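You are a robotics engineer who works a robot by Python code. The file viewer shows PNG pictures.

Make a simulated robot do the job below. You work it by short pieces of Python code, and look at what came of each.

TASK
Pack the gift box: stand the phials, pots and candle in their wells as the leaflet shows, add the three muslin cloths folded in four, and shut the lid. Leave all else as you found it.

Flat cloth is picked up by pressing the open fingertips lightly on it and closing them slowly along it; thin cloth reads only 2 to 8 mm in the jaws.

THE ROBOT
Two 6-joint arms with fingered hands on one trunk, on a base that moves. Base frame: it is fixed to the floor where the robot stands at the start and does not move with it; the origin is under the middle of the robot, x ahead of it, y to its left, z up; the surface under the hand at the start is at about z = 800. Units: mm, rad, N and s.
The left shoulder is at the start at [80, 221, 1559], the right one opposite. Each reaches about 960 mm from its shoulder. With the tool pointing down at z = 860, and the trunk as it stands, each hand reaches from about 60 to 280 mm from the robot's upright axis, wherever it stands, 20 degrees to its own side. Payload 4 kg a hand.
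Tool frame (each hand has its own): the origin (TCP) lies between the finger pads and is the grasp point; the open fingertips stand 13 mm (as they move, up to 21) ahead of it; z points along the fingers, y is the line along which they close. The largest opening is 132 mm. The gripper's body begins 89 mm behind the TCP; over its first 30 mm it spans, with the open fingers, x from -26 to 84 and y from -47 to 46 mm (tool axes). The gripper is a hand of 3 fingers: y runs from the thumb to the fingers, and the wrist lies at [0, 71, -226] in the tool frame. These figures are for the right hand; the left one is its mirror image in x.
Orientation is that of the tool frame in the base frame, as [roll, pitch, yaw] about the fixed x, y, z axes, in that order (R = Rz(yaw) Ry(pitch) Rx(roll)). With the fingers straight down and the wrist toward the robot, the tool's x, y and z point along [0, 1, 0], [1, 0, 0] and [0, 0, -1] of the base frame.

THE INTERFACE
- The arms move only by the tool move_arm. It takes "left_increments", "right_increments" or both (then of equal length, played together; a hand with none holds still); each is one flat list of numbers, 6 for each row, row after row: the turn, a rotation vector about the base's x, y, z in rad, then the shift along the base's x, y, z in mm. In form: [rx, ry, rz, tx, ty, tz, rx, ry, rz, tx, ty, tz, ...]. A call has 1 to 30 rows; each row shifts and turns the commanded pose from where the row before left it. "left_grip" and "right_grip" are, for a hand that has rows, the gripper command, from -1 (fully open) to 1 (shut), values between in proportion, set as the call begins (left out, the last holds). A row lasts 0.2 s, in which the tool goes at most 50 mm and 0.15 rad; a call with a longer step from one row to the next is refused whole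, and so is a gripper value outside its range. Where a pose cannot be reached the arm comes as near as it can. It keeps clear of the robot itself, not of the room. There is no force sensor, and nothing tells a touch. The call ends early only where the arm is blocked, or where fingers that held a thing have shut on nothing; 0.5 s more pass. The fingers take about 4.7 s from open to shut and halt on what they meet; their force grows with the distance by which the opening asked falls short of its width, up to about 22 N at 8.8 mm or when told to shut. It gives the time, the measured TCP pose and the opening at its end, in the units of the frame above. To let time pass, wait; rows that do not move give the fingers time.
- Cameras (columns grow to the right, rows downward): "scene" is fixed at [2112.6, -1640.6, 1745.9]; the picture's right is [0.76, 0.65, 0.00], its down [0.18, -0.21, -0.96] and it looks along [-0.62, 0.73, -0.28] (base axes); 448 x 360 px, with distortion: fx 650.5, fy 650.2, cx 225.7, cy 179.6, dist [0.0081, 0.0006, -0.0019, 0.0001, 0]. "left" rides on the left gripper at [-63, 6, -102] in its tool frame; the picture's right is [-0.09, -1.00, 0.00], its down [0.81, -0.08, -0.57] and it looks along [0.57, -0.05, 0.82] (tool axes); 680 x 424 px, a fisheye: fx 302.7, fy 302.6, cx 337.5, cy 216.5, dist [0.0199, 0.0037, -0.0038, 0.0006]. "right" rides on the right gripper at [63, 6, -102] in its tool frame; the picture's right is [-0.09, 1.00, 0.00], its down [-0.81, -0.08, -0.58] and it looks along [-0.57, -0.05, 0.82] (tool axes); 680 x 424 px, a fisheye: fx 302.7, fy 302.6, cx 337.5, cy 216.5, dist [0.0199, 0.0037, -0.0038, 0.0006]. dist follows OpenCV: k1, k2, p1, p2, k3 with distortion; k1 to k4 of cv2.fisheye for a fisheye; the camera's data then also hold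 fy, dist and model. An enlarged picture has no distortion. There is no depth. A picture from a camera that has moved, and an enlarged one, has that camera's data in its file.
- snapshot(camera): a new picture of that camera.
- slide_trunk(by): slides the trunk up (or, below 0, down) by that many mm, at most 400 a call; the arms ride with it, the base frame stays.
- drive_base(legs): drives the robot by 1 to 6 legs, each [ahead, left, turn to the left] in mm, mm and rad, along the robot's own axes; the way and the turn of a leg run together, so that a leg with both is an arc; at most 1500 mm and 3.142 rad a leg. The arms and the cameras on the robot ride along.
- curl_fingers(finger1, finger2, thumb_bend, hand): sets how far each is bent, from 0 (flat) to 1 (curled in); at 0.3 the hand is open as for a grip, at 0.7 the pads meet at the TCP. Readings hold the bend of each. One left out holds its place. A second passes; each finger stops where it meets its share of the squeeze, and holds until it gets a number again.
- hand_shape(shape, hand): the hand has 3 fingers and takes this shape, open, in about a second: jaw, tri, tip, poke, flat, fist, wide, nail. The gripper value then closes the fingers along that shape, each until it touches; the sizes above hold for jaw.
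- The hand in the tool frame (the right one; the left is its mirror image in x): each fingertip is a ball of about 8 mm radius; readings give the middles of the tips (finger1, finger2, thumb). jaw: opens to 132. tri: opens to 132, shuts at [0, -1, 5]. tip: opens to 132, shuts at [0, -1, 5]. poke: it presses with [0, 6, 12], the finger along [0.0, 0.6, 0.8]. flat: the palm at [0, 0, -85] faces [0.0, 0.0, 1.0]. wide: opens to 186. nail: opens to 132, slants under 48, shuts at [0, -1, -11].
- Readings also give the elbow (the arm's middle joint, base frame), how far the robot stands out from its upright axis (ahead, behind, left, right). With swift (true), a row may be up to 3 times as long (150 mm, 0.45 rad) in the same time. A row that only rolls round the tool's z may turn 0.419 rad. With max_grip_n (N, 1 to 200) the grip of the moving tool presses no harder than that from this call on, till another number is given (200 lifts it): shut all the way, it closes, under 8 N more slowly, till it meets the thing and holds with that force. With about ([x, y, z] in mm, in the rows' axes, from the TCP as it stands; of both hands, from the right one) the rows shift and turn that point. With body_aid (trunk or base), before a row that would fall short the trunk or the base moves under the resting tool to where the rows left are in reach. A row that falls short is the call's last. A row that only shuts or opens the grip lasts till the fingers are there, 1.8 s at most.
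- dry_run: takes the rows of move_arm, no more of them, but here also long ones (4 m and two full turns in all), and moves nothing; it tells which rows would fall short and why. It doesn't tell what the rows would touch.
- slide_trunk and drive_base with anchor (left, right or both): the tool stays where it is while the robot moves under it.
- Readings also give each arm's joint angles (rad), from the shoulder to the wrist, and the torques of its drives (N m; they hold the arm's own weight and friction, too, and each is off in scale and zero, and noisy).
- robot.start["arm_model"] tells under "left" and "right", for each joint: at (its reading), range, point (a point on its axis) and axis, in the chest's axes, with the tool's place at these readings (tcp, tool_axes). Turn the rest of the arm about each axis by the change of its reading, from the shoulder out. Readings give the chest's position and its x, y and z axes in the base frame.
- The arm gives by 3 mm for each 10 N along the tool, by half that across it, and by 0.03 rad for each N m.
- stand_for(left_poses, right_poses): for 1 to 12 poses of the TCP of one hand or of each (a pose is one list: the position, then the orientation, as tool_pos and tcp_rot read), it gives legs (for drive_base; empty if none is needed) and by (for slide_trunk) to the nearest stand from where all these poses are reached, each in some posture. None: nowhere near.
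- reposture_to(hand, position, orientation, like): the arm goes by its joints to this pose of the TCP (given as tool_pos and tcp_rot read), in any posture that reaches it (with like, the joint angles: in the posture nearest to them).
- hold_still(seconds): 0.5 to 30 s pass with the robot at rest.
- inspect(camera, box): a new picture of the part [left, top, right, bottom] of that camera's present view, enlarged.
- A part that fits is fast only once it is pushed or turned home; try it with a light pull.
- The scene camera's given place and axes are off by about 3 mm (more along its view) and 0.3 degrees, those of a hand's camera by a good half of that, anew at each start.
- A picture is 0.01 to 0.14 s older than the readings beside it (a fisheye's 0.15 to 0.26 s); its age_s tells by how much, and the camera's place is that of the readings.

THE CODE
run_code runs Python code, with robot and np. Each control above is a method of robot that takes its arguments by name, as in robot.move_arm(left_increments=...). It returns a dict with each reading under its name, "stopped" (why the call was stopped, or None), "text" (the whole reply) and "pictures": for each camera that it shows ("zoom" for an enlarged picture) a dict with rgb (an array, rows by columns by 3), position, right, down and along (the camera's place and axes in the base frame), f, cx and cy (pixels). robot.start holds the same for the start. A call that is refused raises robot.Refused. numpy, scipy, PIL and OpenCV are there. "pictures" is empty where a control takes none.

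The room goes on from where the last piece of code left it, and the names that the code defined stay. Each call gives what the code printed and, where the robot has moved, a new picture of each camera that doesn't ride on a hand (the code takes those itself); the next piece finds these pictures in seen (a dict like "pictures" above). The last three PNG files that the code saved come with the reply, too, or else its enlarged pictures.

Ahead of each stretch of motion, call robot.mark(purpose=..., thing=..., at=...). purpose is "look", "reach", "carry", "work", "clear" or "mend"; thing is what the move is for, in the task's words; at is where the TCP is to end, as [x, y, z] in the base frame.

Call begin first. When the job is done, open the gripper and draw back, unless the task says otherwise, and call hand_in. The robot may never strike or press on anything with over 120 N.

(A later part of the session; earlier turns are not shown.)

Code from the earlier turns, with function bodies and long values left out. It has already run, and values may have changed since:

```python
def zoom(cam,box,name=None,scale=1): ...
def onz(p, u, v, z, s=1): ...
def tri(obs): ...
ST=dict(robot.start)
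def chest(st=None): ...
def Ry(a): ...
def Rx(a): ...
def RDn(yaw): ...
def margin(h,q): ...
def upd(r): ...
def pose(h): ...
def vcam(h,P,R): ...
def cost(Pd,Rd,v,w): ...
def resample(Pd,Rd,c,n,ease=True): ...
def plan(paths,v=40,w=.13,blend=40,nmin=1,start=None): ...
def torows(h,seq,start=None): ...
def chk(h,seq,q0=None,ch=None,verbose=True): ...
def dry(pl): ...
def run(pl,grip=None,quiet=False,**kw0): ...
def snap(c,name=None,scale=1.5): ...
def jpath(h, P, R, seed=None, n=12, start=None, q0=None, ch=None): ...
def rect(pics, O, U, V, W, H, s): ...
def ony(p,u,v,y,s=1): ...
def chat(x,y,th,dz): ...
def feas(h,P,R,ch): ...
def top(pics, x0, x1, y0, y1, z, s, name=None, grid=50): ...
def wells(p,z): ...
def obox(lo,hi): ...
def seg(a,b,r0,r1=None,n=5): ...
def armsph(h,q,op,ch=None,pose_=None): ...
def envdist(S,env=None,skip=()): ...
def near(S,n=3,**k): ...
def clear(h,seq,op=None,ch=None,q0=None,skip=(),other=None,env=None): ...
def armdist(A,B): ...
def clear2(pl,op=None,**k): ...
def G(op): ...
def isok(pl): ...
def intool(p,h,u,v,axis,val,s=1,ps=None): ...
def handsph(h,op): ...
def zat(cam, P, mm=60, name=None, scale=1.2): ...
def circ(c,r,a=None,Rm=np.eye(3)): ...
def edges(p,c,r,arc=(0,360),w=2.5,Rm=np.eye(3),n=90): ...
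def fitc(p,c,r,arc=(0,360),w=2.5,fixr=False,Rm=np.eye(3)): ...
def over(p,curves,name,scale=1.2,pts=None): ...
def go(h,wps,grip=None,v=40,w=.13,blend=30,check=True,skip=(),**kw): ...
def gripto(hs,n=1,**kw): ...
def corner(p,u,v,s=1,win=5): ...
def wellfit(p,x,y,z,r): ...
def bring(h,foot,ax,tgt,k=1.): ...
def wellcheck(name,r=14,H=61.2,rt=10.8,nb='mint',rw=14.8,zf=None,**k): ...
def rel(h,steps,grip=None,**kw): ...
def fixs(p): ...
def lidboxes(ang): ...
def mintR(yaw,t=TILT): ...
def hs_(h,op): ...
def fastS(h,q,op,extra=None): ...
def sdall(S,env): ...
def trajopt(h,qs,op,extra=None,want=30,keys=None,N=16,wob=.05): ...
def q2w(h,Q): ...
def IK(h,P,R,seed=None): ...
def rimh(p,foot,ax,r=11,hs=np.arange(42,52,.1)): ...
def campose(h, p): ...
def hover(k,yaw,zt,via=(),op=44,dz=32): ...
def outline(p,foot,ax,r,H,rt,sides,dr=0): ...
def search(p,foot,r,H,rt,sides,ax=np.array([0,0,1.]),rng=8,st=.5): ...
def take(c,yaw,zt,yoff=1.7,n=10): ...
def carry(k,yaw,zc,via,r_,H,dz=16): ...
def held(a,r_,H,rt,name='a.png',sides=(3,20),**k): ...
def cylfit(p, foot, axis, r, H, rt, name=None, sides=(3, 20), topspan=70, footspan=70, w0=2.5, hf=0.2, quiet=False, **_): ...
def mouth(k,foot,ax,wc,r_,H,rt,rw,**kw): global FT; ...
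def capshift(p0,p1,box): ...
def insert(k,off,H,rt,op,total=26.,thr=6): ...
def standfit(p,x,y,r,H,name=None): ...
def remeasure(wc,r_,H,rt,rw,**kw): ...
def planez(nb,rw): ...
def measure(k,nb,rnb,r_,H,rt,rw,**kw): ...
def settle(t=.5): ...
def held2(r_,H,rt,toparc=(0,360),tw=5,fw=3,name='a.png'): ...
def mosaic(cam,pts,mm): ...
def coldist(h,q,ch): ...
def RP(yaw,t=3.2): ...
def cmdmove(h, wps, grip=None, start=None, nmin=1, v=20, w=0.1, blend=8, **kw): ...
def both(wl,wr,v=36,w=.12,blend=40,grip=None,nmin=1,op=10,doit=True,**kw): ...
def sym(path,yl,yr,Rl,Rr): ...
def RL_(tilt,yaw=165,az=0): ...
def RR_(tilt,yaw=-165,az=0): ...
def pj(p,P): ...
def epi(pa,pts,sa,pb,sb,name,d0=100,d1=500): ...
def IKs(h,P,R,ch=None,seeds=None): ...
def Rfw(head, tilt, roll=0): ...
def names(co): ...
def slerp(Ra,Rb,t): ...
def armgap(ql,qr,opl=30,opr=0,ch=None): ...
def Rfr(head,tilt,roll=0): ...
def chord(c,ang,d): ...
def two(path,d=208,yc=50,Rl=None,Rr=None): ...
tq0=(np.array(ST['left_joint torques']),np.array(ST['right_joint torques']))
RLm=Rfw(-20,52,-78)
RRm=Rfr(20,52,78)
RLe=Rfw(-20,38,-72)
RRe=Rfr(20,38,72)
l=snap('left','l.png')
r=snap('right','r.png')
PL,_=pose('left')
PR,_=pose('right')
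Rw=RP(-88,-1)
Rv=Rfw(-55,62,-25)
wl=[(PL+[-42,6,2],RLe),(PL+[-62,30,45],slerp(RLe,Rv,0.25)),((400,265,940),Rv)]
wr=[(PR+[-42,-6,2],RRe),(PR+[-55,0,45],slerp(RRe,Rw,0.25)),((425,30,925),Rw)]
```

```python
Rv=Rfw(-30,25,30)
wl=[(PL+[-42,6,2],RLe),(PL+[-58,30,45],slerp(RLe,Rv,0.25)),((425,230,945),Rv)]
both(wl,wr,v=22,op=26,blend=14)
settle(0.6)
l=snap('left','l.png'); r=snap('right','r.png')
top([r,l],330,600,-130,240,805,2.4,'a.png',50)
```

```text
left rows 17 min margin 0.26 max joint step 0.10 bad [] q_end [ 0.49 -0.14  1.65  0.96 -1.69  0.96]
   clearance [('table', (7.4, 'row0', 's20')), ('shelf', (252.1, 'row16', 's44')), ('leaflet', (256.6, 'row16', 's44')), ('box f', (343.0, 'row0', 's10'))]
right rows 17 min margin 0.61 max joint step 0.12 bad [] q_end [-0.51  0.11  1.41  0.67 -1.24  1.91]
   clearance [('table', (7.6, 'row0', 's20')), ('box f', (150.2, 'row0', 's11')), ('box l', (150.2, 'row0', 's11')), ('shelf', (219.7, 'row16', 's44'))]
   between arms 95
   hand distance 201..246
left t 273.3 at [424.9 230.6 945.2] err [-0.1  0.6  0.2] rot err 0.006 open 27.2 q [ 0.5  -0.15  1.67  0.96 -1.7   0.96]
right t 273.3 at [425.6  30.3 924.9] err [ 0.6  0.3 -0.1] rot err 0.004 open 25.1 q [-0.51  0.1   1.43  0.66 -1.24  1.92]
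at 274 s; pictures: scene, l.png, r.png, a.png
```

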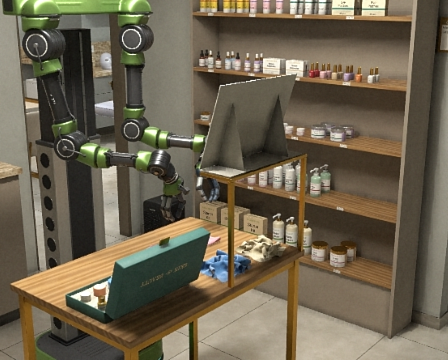

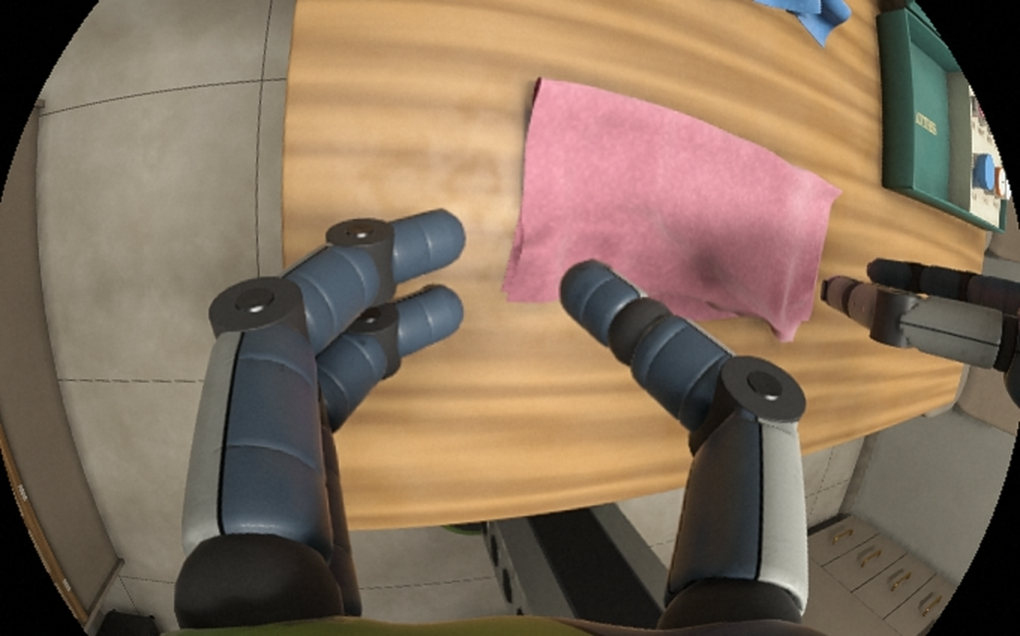

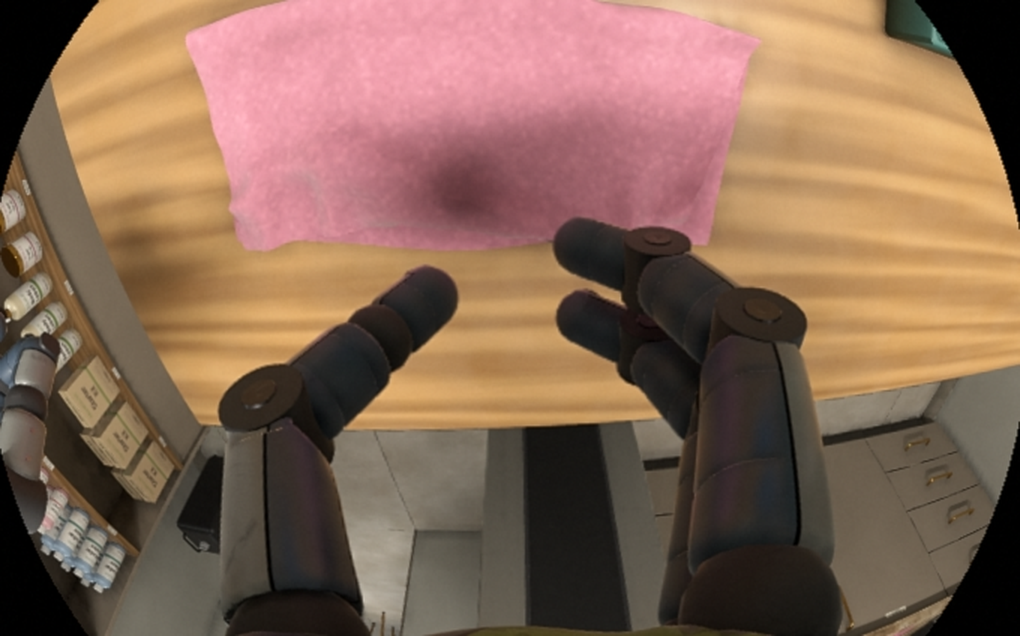

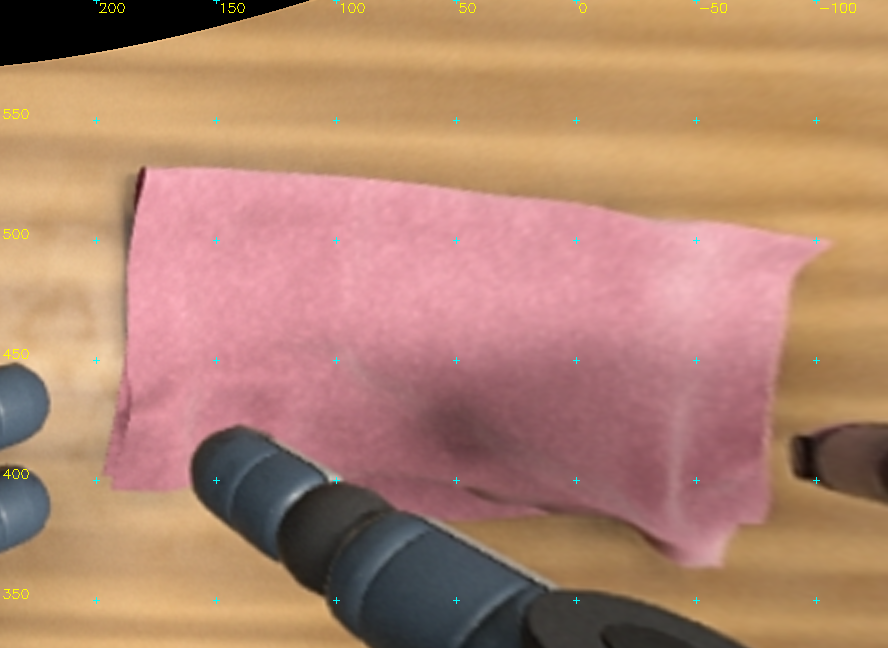

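```python
Rw=RP(-95,0.9)
robot.mark(purpose='reach',thing='middle of the pink cloth',at=[453,52,813])
go('right',[((450,50,850),Rw),((453,52,822),Rw)],grip=G(72),v=18,blend=10,skip=('table',))
print(ST['right_fingertips'],ST['right_opening'])
P_,R_=pose('right'); print(P_+np.array(ST['right_fingertips'])@R_.T)
settle(0.4); tq0=np.array(ST['right_joint torques'])
go('right',[((453,52,813),Rw)],v=4,check=False)
settle(0.4); P_,R_=pose('right'); print(P_,P_+np.array(ST['right_fingertips'])@R_.T, np.array(ST['right_joint torques'])-tq0)
l=snap('left','l.png'); r=snap('right','r.png')
```

```text
right rows 8 min margin 0.77 max joint step 0.10 bad [] q_end [-0.54  0.33  0.8   0.75 -0.85  1.77]
   clearance [('box f', (188.4, 'row7', 's5')), ('box l', (188.4, 'row7', 's5')), ('shelf', (220.3, 'row0', 's44')), ('leaflet', (226.7, 'row0', 's49'))]
right t 276.0 at [452.2  52.3 822.5] err [-0.8  0.3  0.5] rot err 0.003 open 71.8 q [-0.55  0.31  0.84  0.74 -0.85  1.79]
[[12.3, 43.2, 5.9], [-12.3, 43.9, 6.1], [0.7, -45.0, 4.2]] 71.8
[[460.68   8.11 817.24]
 [436.11   9.55 817.12]
 [456.79  97.   817.6 ]]
Traceback (most recent call last):
  File "code152", line 6, in <module>
    settle(0.4); tq0=np.array(ST['right_joint torques'])
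    ~~~~~~^^^^^
  File "code65", line 2, in settle
    def settle(t=.5): return upd(robot.hold_still(seconds=t))
                                 ~~~~~~~~~~~~~~~~^^^^^^^^^^^
Refused: 0.4 is not a number from 0.5 to 30
at 276 s; pictures: scene
```

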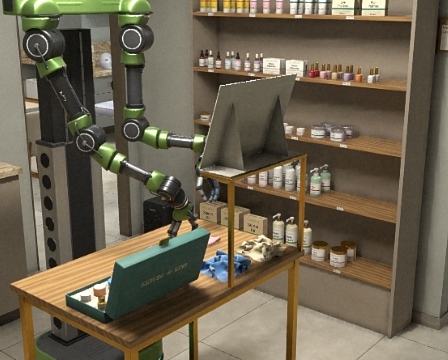

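```python
tq0=np.array(ST['right_joint torques'])
go('right',[((453,52,813),Rw)],v=4,check=False)
settle(0.5); P_,R_=pose('right'); print(P_,P_+np.array(ST['right_fingertips'])@R_.T, np.array(ST['right_joint torques'])-tq0)
l=snap('left','l.png'); r=snap('right','r.png')
```

```text
right t 277.3 at [452.7  52.8 815.2] err [-0.3  0.8  2.2] rot err 0.005 open 71.6 q [-0.55  0.33  0.78  0.77 -0.83  1.75]
[452.9  52.5 814.9] [[461.16   8.07 809.94]
 [437.34  10.05 810.01]
 [457.19  97.26 810.41]] [ 0.29 -2.11  0.08 -3.05 -0.35  0.16 -0.07]
at 278 s; pictures: scene, l.png, r.png
```

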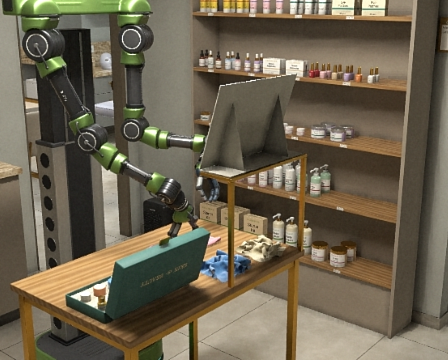

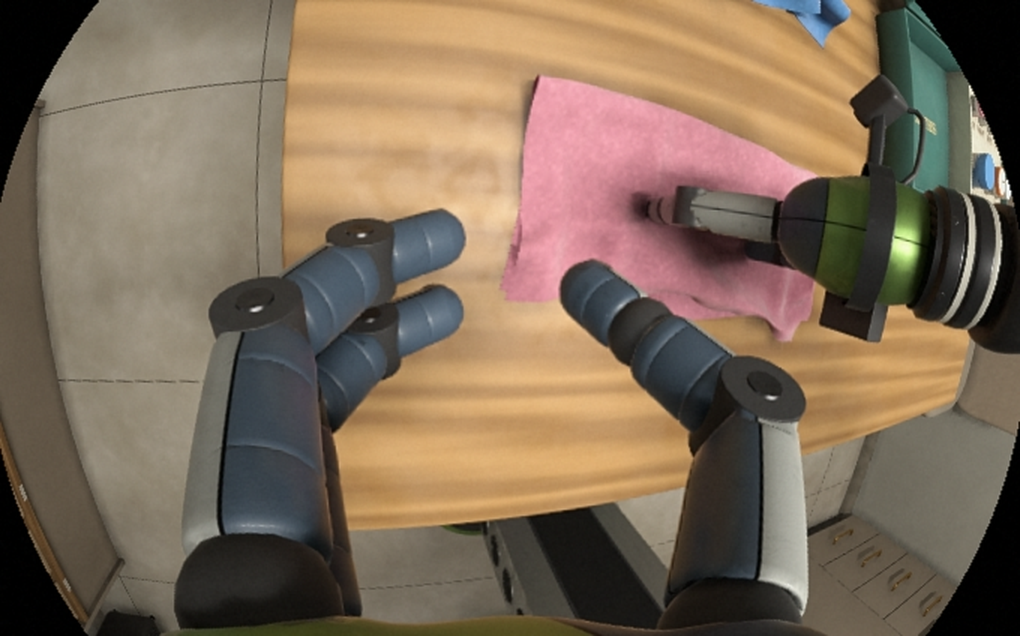

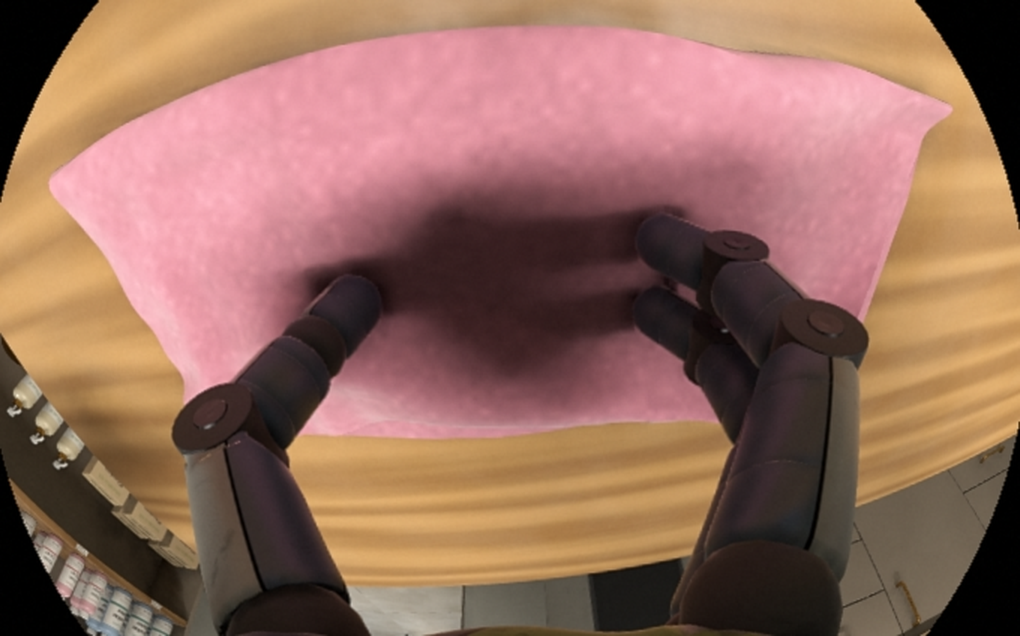

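```python
robot.mark(purpose='work',thing='pink muslin cloth (second fold)',at=[453,52,815])
gripto({'right':G(34)},8,max_grip_n=7)
settle(0.5)
l2=snap('left','l.png'); r2=snap('right','r.png')
top([r2],330,600,-130,240,805,2.4,'a.png',50)
```

```text
right t 280.5 opening 28.1 tips [[12.2, 19.2, 4.2], [-11.9, 19.9, 5.4], [0.3, -21.0, 3.4]] at [453.8, 52.8, 814.6] None
at 281 s; pictures: scene, l.png, r.png, a.png
```

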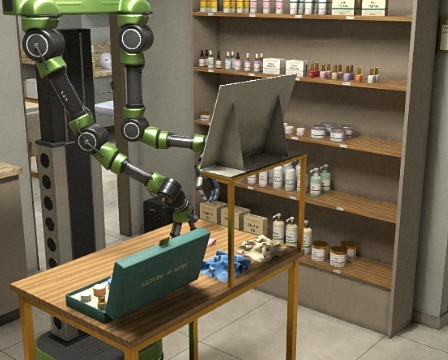

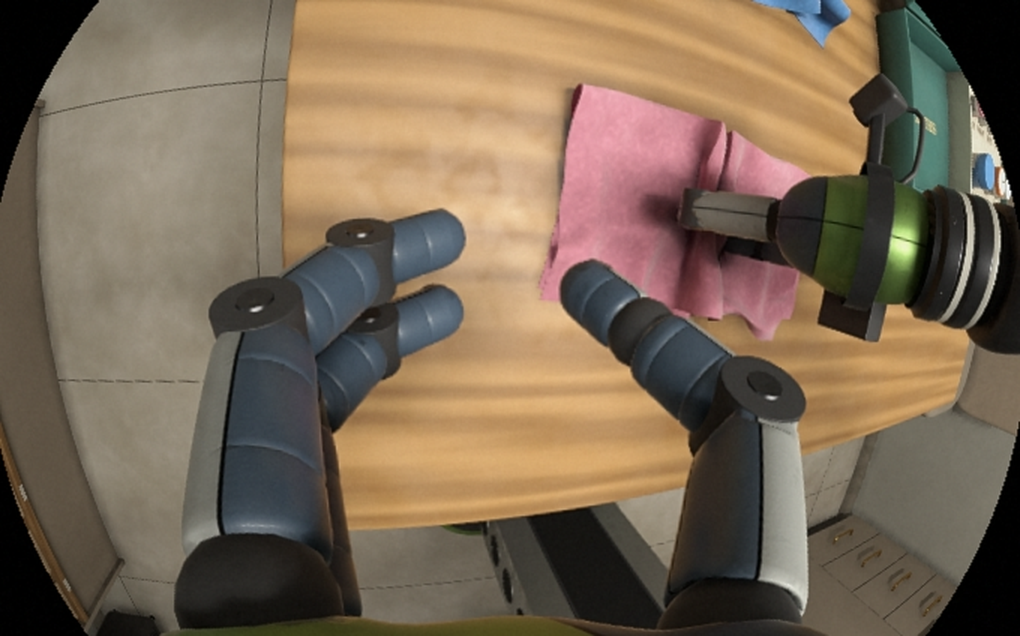

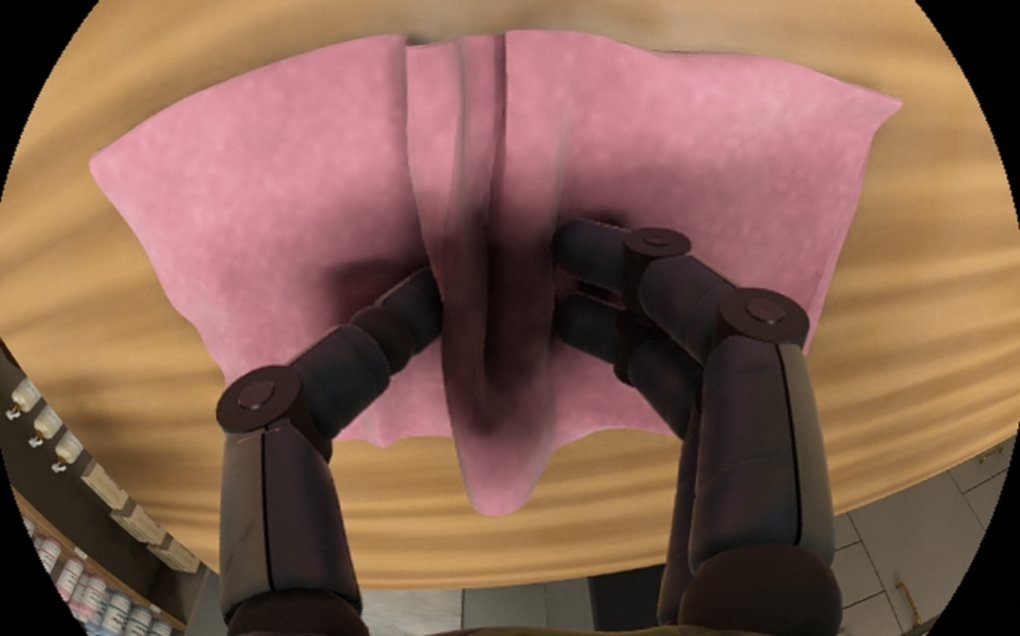

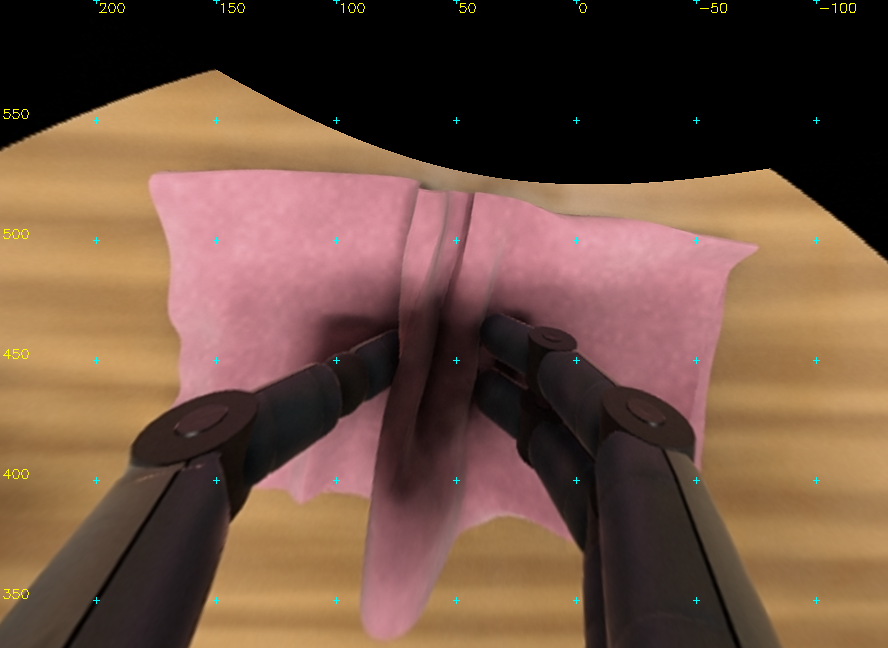

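```python
gripto({'right':G(12)},3,max_grip_n=12)
cmdmove('right',[((453,52,817),Rw)],grip=1.0,start=(np.array([453,52,813.]),Rw),nmin=4,v=2,max_grip_n=200)
print(ST['right_opening'],ST['right_fingertips'])
go('right',[((453,52,880),Rw)],v=12,check=False)
settle(0.6); print(ST['right_opening'],ST['right_fingertips'])
l2=snap('left','l.png'); r2=snap('right','r.png'); zs=zoom('scene',[130,180,220,270],'s.png',2)
```

```text
right t 282.5 opening 13.9 tips [[12.0, 9.2, 3.0], [-12.3, 8.1, 3.2], [0.2, -9.6, -0.7]] at [453.3, 52.6, 813.4] None
right t 284.2 at [453.1, 52.4, 815.9] err [ 0.1  0.4 -1.1] open 8.0 None
8.0 [[12.2, 7.1, 3.1], [-11.5, 7.4, 4.9], [-0.4, -8.4, 0.8]]
right t 286.5 at [453.3  51.7 880.3] err [ 0.3 -0.3  0.3] rot err 0.003 open 5.9 q [-0.55  0.22  1.16  0.64 -1.02  1.96]
5.9 [[11.9, 6.1, 2.6], [-12.4, 6.5, 3.9], [-0.2, -6.6, 0.7]]
at 287 s; pictures: scene, l.png, r.png, s.png
```

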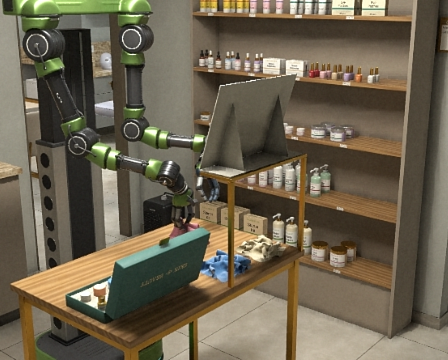

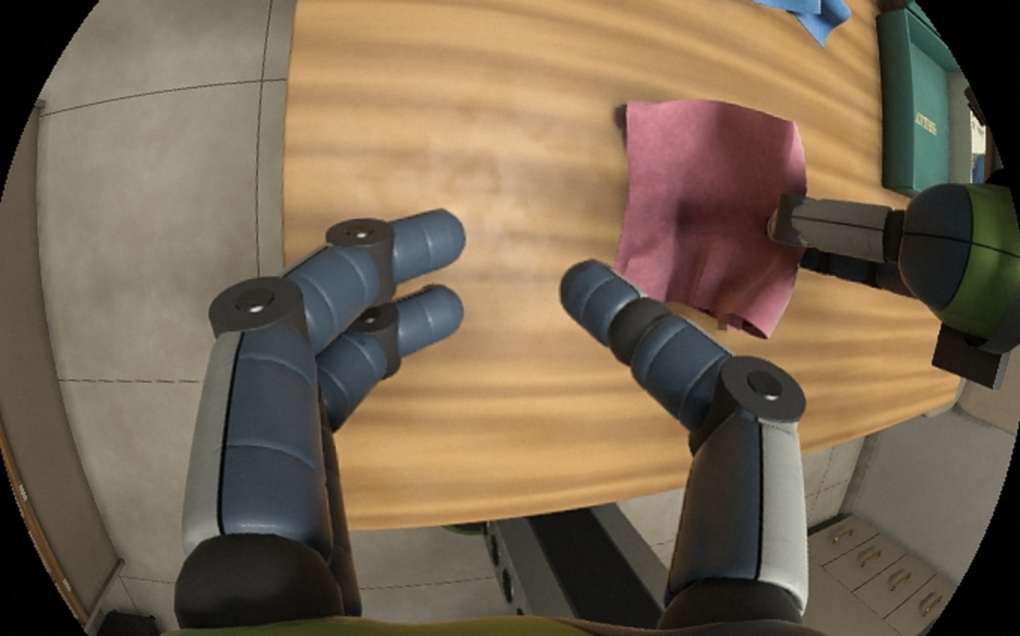

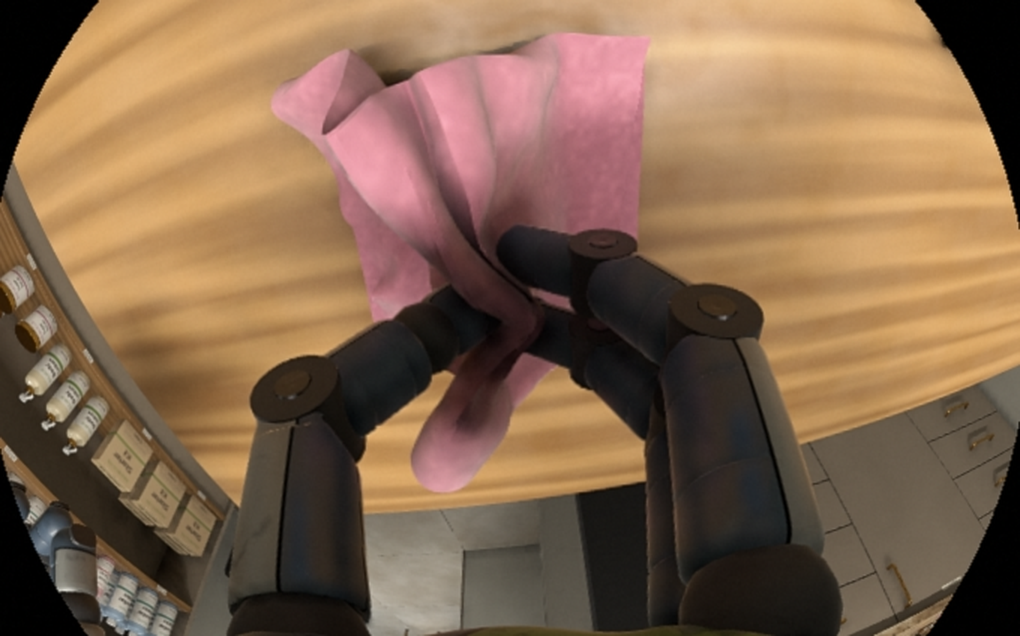

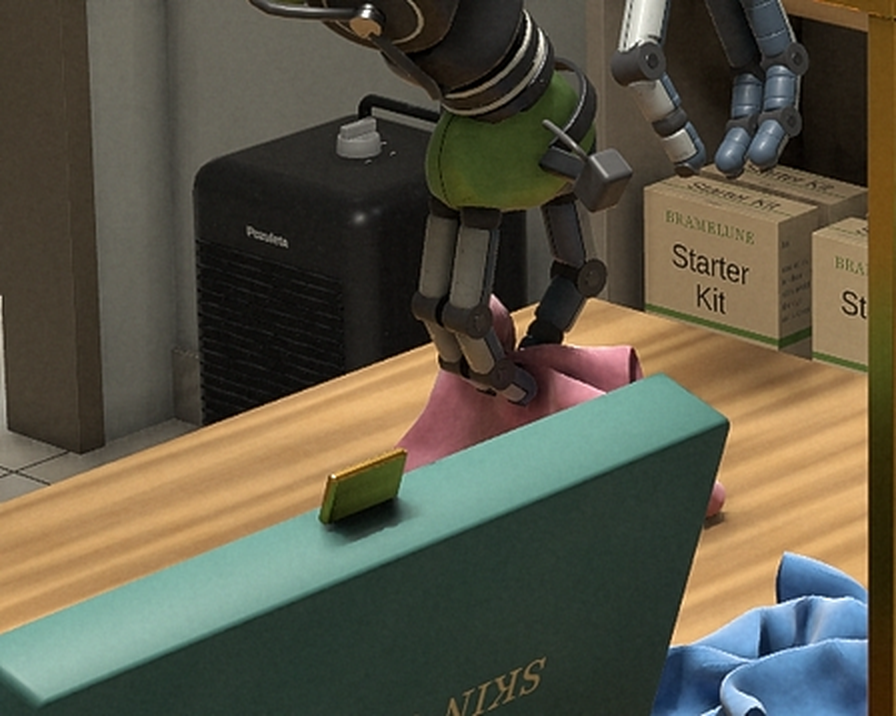

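```python
robot.mark(purpose='carry',thing='pink muslin cloth, folded in four',at=[470,10,965])
go('right',[((455,45,930),Rw),((470,10,965),RDn(-95))],v=16)
settle(0.8); print(ST['right_opening'],ST['right_fingertips'])
l2=snap('left','l.png'); r2=snap('right','r.png'); zs=zoom('scene',[145,175,215,245],'s.png',2)
```

```text
right rows 8 min margin 0.71 max joint step 0.06 bad [] q_end [-0.44  0.17  1.46  0.62 -1.3   2.02]
   clearance [('table', (74.1, 'row0', 's20')), ('shelf', (162.4, 'row7', 's44')), ('leaflet', (168.8, 'row7', 's44')), ('box f', (209.2, 'row0', 's5'))]
right t 289.3 at [469.9  10.3 965. ] err [-0.1  0.3  0. ] rot err 0.009 open 5.9 q [-0.44  0.16  1.48  0.62 -1.3   2.04]
5.9 [[11.9, 6.1, 2.6], [-12.4, 6.5, 3.9], [-0.2, -6.6, 0.7]]
at 290 s; pictures: scene, l.png, r.png, s.png
```

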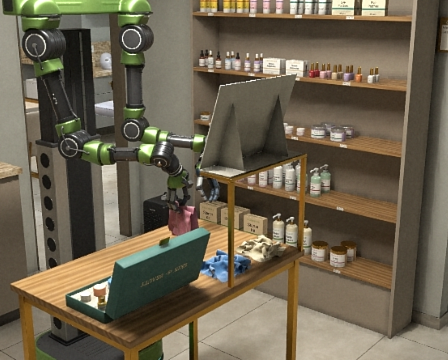

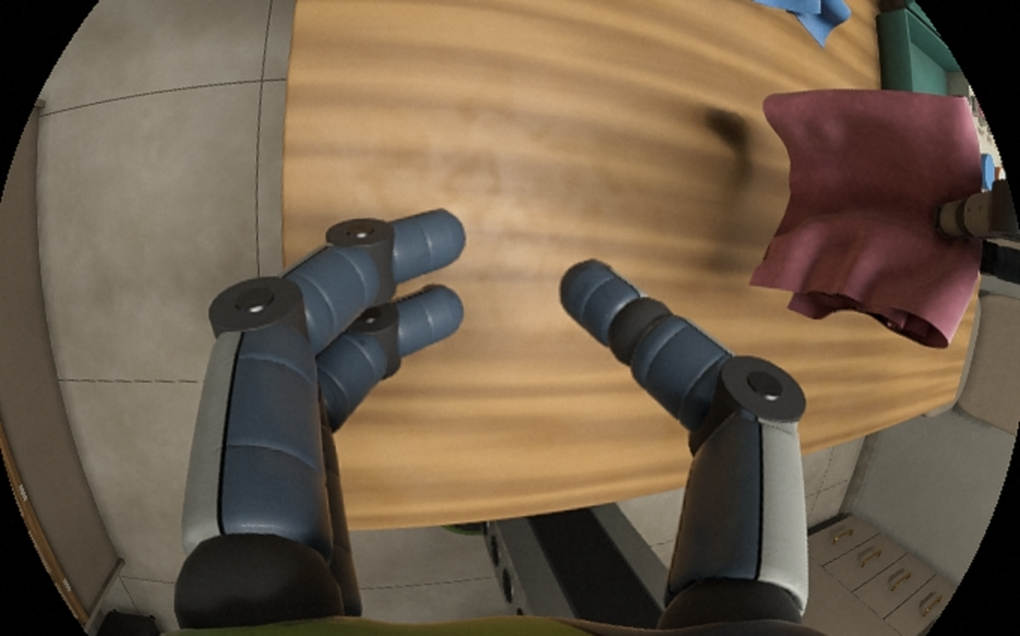

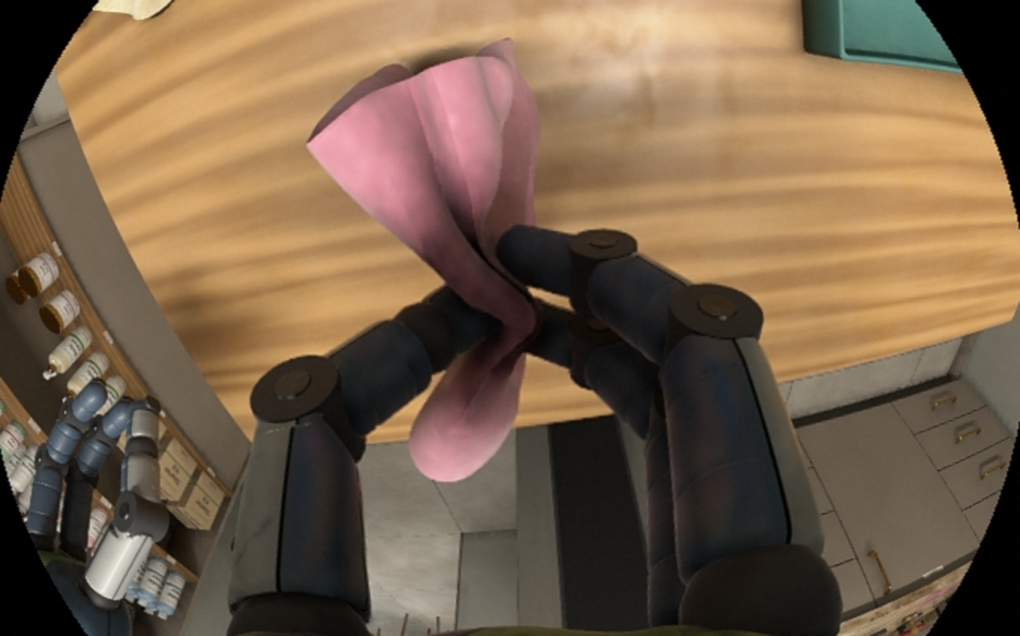

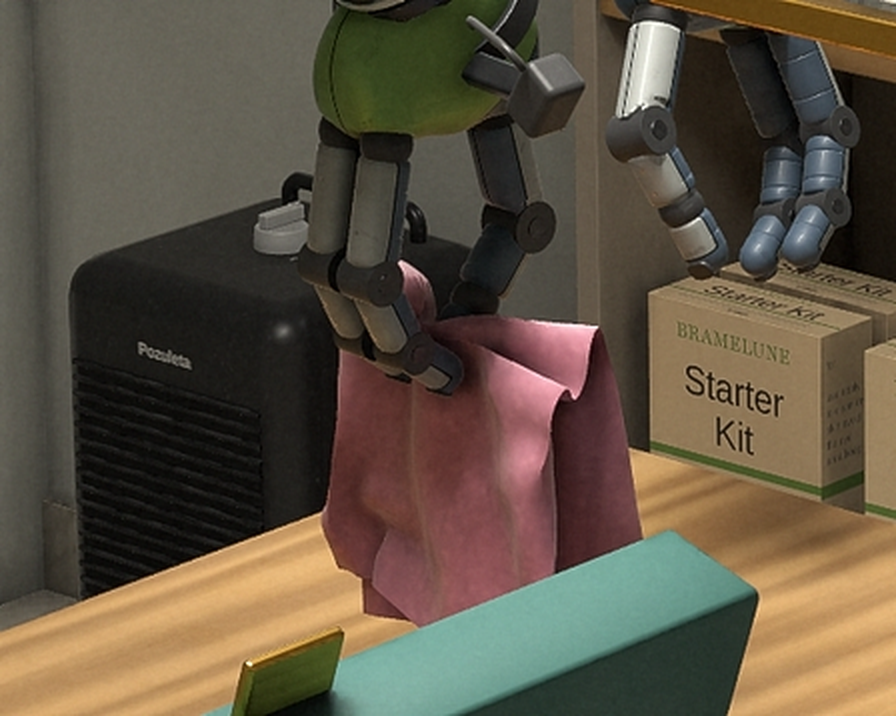

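```python
zs2=fixs(zs)
print('far top L',tri([(l2,966,97,1.5),(r2,307,143,1.5),(zs2,598,325,2)]))
print('far top R',tri([(r2,508,60,1.5),(zs2,556,400,2)]))
print('near top',tri([(l2,942,347,1.5),(r2,440,480,1.5)]))
print('far bottom L',tri([(l2,765,103,1.5),(r2,400,66,1.5)]))
print('near bottom',tri([(l2,750,285,1.5),(zs2,365,613,2)]),tri([(l2,788,307,1.5),(zs2,337,568,2)]))
epi(l2,[(750,285),(788,307),(765,103),(790,180),(815,318)],1.5,zs2,2,'a.png',180,400)
```

```text
far top L (array([524.34,  42.23, 980.05]), [0.8, 0.5, 1.0])
far top R (array([533.31,   3.49, 962.28]), [4.7, 4.7])
near top (array([413.86,  44.39, 980.11]), [0.0, 0.0])
far bottom L (array([532.76,  49.26, 852.46]), [1.0, 1.0])
near bottom (array([412.38,  34.26, 839.23]), [3.8, 3.8]) (array([405.76,  22.  , 861.72]), [0.2, 0.2])
at 290 s; pictures: a.png
```

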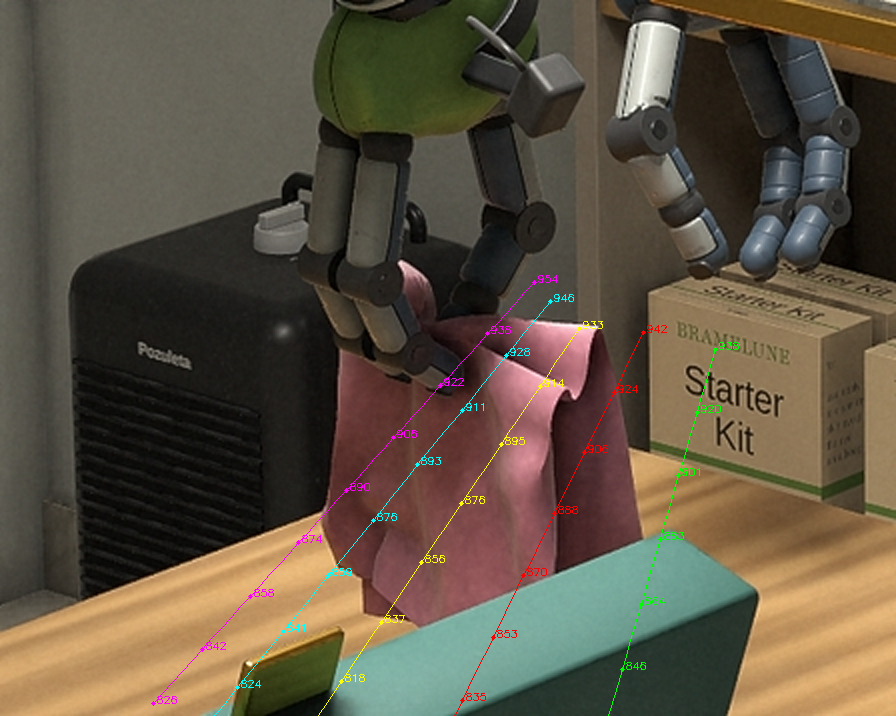

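```python
qR=np.array(ST['right_joint angles'])
for th in (0,-20,-35,-50):
  for fw in (0,15):
    row=[]
    for P in [(612,-300,990),(612,-300,925),(612,-230,862),(612,-180,880)]:
        o=IKs('right',P,Ry(-fw)@Rx(th)@RDn(-90),seeds=[list(qR),[0,0.3,0,1.0,0,-0.5,2.0]])
        row.append((round(margin('right',o[0]),2),np.round(o[0][[3,4,5,6]],2).tolist()) if o else None)
    print(th,fw,row)
```

```text
0 0 [(0.33, [0.99, 0.68, -1.68, 1.38]), (0.53, [0.65, 0.68, -1.48, 1.21]), None, (0.18, [0.21, 0.79, -1.13, 1.16])]
0 15 [(0.44, [1.26, 0.74, -1.57, 1.25]), (0.6, [1.01, 0.75, -1.41, 1.1]), (0.69, [0.73, 0.81, -1.15, 1.03]), (0.83, [0.87, 0.78, -1.15, 1.18])]
-20 0 [(0.39, [1.1, 0.35, -1.62, 1.51]), (0.6, [0.82, 0.35, -1.4, 1.43]), None, (0.34, [0.37, 0.4, -1.07, 1.52])]
-20 15 [(0.56, [1.36, 0.37, -1.44, 1.43]), (0.75, [1.14, 0.39, -1.26, 1.36]), (0.8, [0.83, 0.4, -0.99, 1.4]), (0.87, [0.9, 0.36, -1.01, 1.53])]
-35 0 [(0.45, [1.07, 0.09, -1.56, 1.6]), (0.69, [0.77, 0.09, -1.32, 1.58]), None, None]
-35 15 [(0.64, [1.32, 0.08, -1.37, 1.59]), (0.84, [1.09, 0.08, -1.17, 1.58]), (0.65, [0.68, 0.05, -0.88, 1.71]), (0.7, [0.73, 0.02, -0.93, 1.83])]
-50 0 [(0.52, [0.93, -0.17, -1.49, 1.72]), (0.47, [0.51, -0.19, -1.19, 1.78]), None, None]
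-50 15 [(0.69, [1.19, -0.22, -1.31, 1.77]), (0.87, [0.9, -0.24, -1.09, 1.83]), None, None]
at 290 s; pictures: none, as the robot has not moved
```

```python
chD=(chest()[0]+[0,0,-100],chest()[1])
for th in (0,-35,-45,-55):
    row=[]
    for P in [(612,-290,1000),(612,-290,925),(612,-230,862),(612,-170,890)]:
        o=IKs('right',P,Rx(th)@RDn(-90),ch=chD,seeds=[list(qR),[0,0.3,0,1.0,0,-0.5,2.0]])
        row.append((round(margin('right',o[0]),2),np.round(o[0][[3,4,5,6]],2).tolist()) if o else None)
    print(th,row)
for h in ('left','right'):
    o=IKs(h,*pose(h),ch=chD,seeds=[list(ST[h+'_joint angles'])]); print(h,o and (np.round(o[0],2),round(margin(h,o[0]),2),coldist(h,o[0],chD)))
```

```text
0 [(0.09, [1.32, 0.73, -1.91, 1.6]), (0.25, [1.12, 0.7, -1.76, 1.46]), (0.46, [0.94, 0.69, -1.55, 1.43]), (0.45, [1.07, 0.7, -1.56, 1.57])]
-35 [(0.14, [1.37, 0.09, -1.87, 1.65]), (0.35, [1.18, 0.09, -1.66, 1.63]), (0.57, [0.91, 0.09, -1.44, 1.72]), (0.52, [0.95, 0.09, -1.49, 1.83])]
-45 [(0.17, [1.32, -0.09, -1.83, 1.67]), (0.38, [1.11, -0.09, -1.62, 1.69]), (0.62, [0.78, -0.09, -1.39, 1.81]), (0.56, [0.8, -0.08, -1.45, 1.91])]
-55 [(0.21, [1.24, -0.26, -1.8, 1.7]), (0.43, [1.0, -0.26, -1.58, 1.76]), (0.49, [0.52, -0.26, -1.3, 1.94]), (0.48, [0.52, -0.25, -1.36, 2.02])]
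left (array([ 0.5 , -0.15,  0.  ,  1.95,  1.01, -1.85,  1.21]), 0.16, 88.3)
right (array([-0.43,  0.2 ,  0.  ,  1.72,  0.6 , -1.53,  2.19]), 0.48, 113.3)
at 290 s; pictures: none, as the robot has not moved
```

```python
robot.mark(purpose='carry',thing='pink muslin cloth, folded in four',at=[612,-228,862])
upd(robot.slide_trunk(by=-70,anchor='both')); print(ST['stopped'],pose('left')[0],pose('right')[0],ST['chest position'])
Rt=Rx(-45)@RDn(-90); Rv=Rfw(-35,62,0)
wr=[((535,-110,1003),slerp(RDn(-95),Rt,0.4)),((612,-285,985),Rt)]
wl=[((430,150,950),slerp(pose('left')[1],Rv,0.4)),((450,-30,935),Rv)]
both(wl,wr,v=26,op=20,doit=False)
```

```text
None [425.7 230.4 946.1] [470.2   9.5 965.9] [-14.4, -26.1, 1501.3]
left rows 14 min margin 0.22 max joint step 0.08 bad [] q_end [-0.19 -0.26  1.68  1.23 -1.15  0.33]
   clearance [('table', (114.1, 'row13', 's0')), ('box f', (176.4, 'row13', 's20')), ('box l', (176.4, 'row13', 's20')), ('shelf', (253.2, 'row0', 's44'))]
right rows 14 min margin 0.22 max joint step 0.06 bad [] q_end [-0.13  0.5   1.19 -0.09 -1.7   1.69]
   clearance [('leaflet', (55.3, 'row13', 's47')), ('shelf', (55.7, 'row13', 's47')), ('lid front', (80.1, 'row13', 's46')), ('lid l', (80.2, 'row13', 's46'))]
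   between arms 135
   hand distance 231..306
at 292 s; pictures: scene
```

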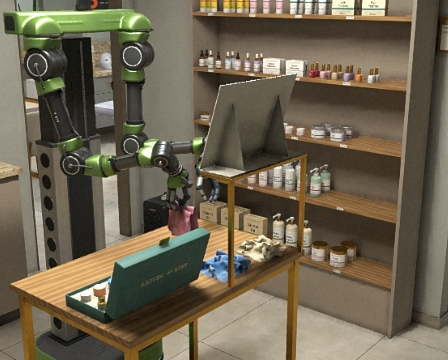

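```python
both(wl,wr,v=26,op=20)
settle(0.8); print(ST['right_opening'])
l2=snap('left','l.png'); r2=snap('right','r.png'); zs=zoom('scene',[120,170,220,270],'s.png',2)
```

```text
left rows 14 min margin 0.22 max joint step 0.08 bad [] q_end [-0.19 -0.26  1.68  1.23 -1.15  0.33]
   clearance [('table', (114.1, 'row13', 's0')), ('box f', (176.4, 'row13', 's20')), ('box l', (176.4, 'row13', 's20')), ('shelf', (253.2, 'row0', 's44'))]
right rows 14 min margin 0.22 max joint step 0.06 bad [] q_end [-0.13  0.5   1.19 -0.09 -1.7   1.69]
   clearance [('leaflet', (55.3, 'row13', 's47')), ('shelf', (55.7, 'row13', 's47')), ('lid front', (80.1, 'row13', 's46')), ('lid l', (80.2, 'row13', 's46'))]
   between arms 135
   hand distance 231..306
left t 295.5 at [449.3 -30.1 934. ] err [-0.7 -0.1 -1. ] rot err 0.003 open 27.2 q [-0.19 -0.28  1.7   1.23 -1.15  0.33]
right t 295.5 at [ 611.2 -285.3  984. ] err [-0.8 -0.3 -1. ] rot err 0.003 open 5.5 q [-0.13  0.48  1.23 -0.09 -1.71  1.69]
5.5
at 297 s; pictures: scene, l.png, r.png, s.png
```

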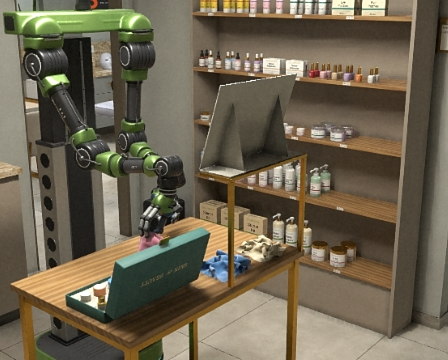

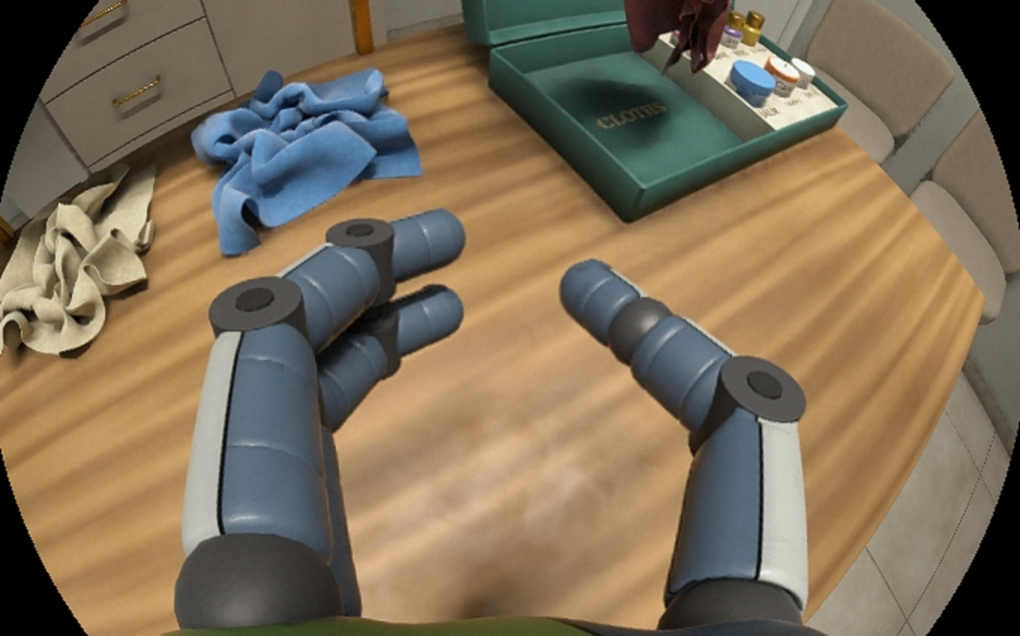

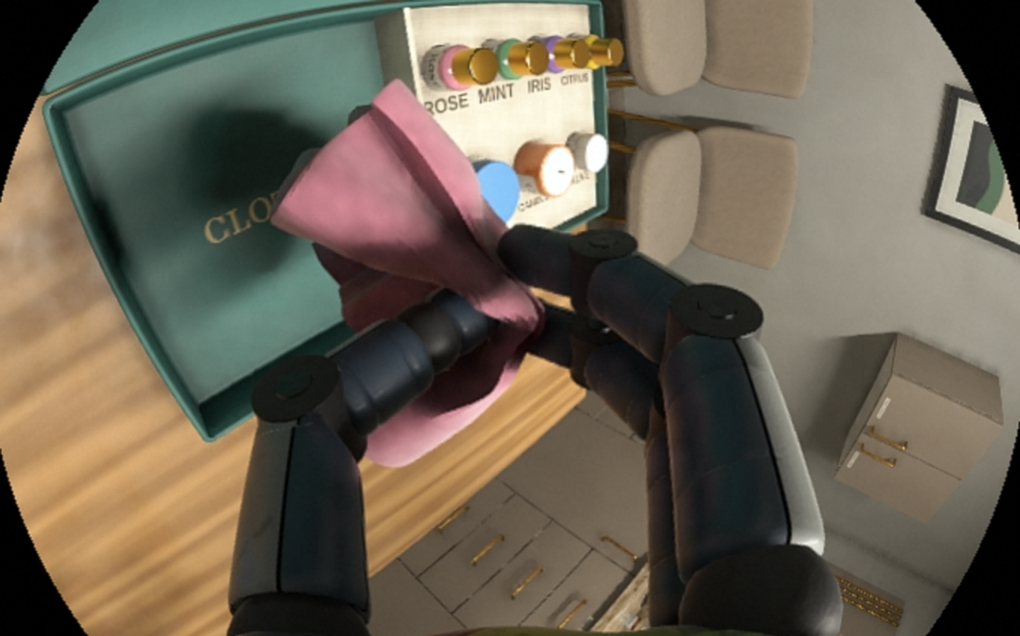

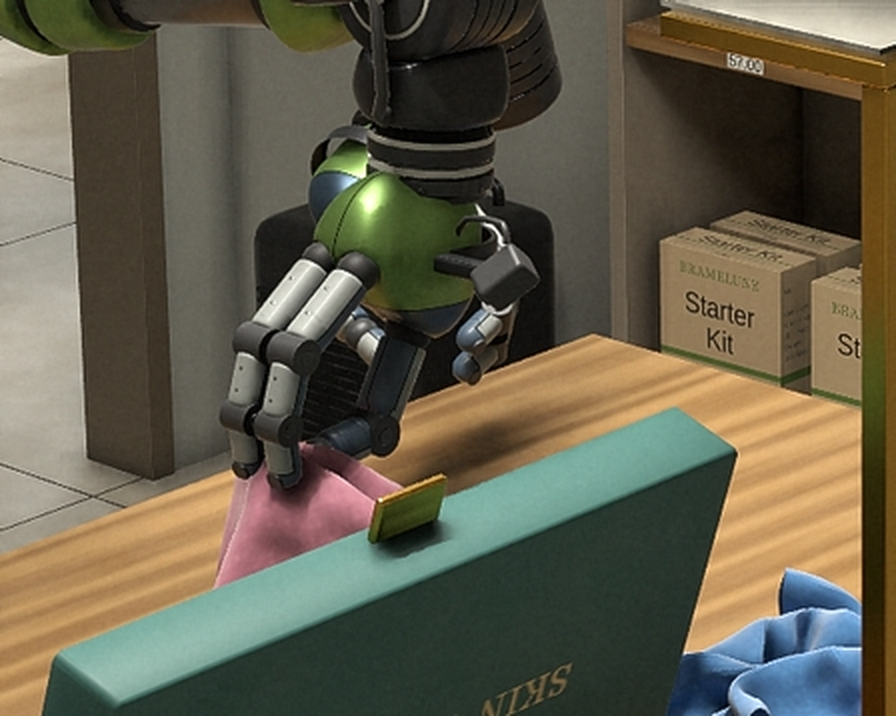

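```python
zl=zoom('left',[390,0,520,90],'l.png',1.4); zr=zoom('right',[150,30,380,330],'r.png',1.4)
```

```text
at 297 s; pictures: l.png, r.png
```

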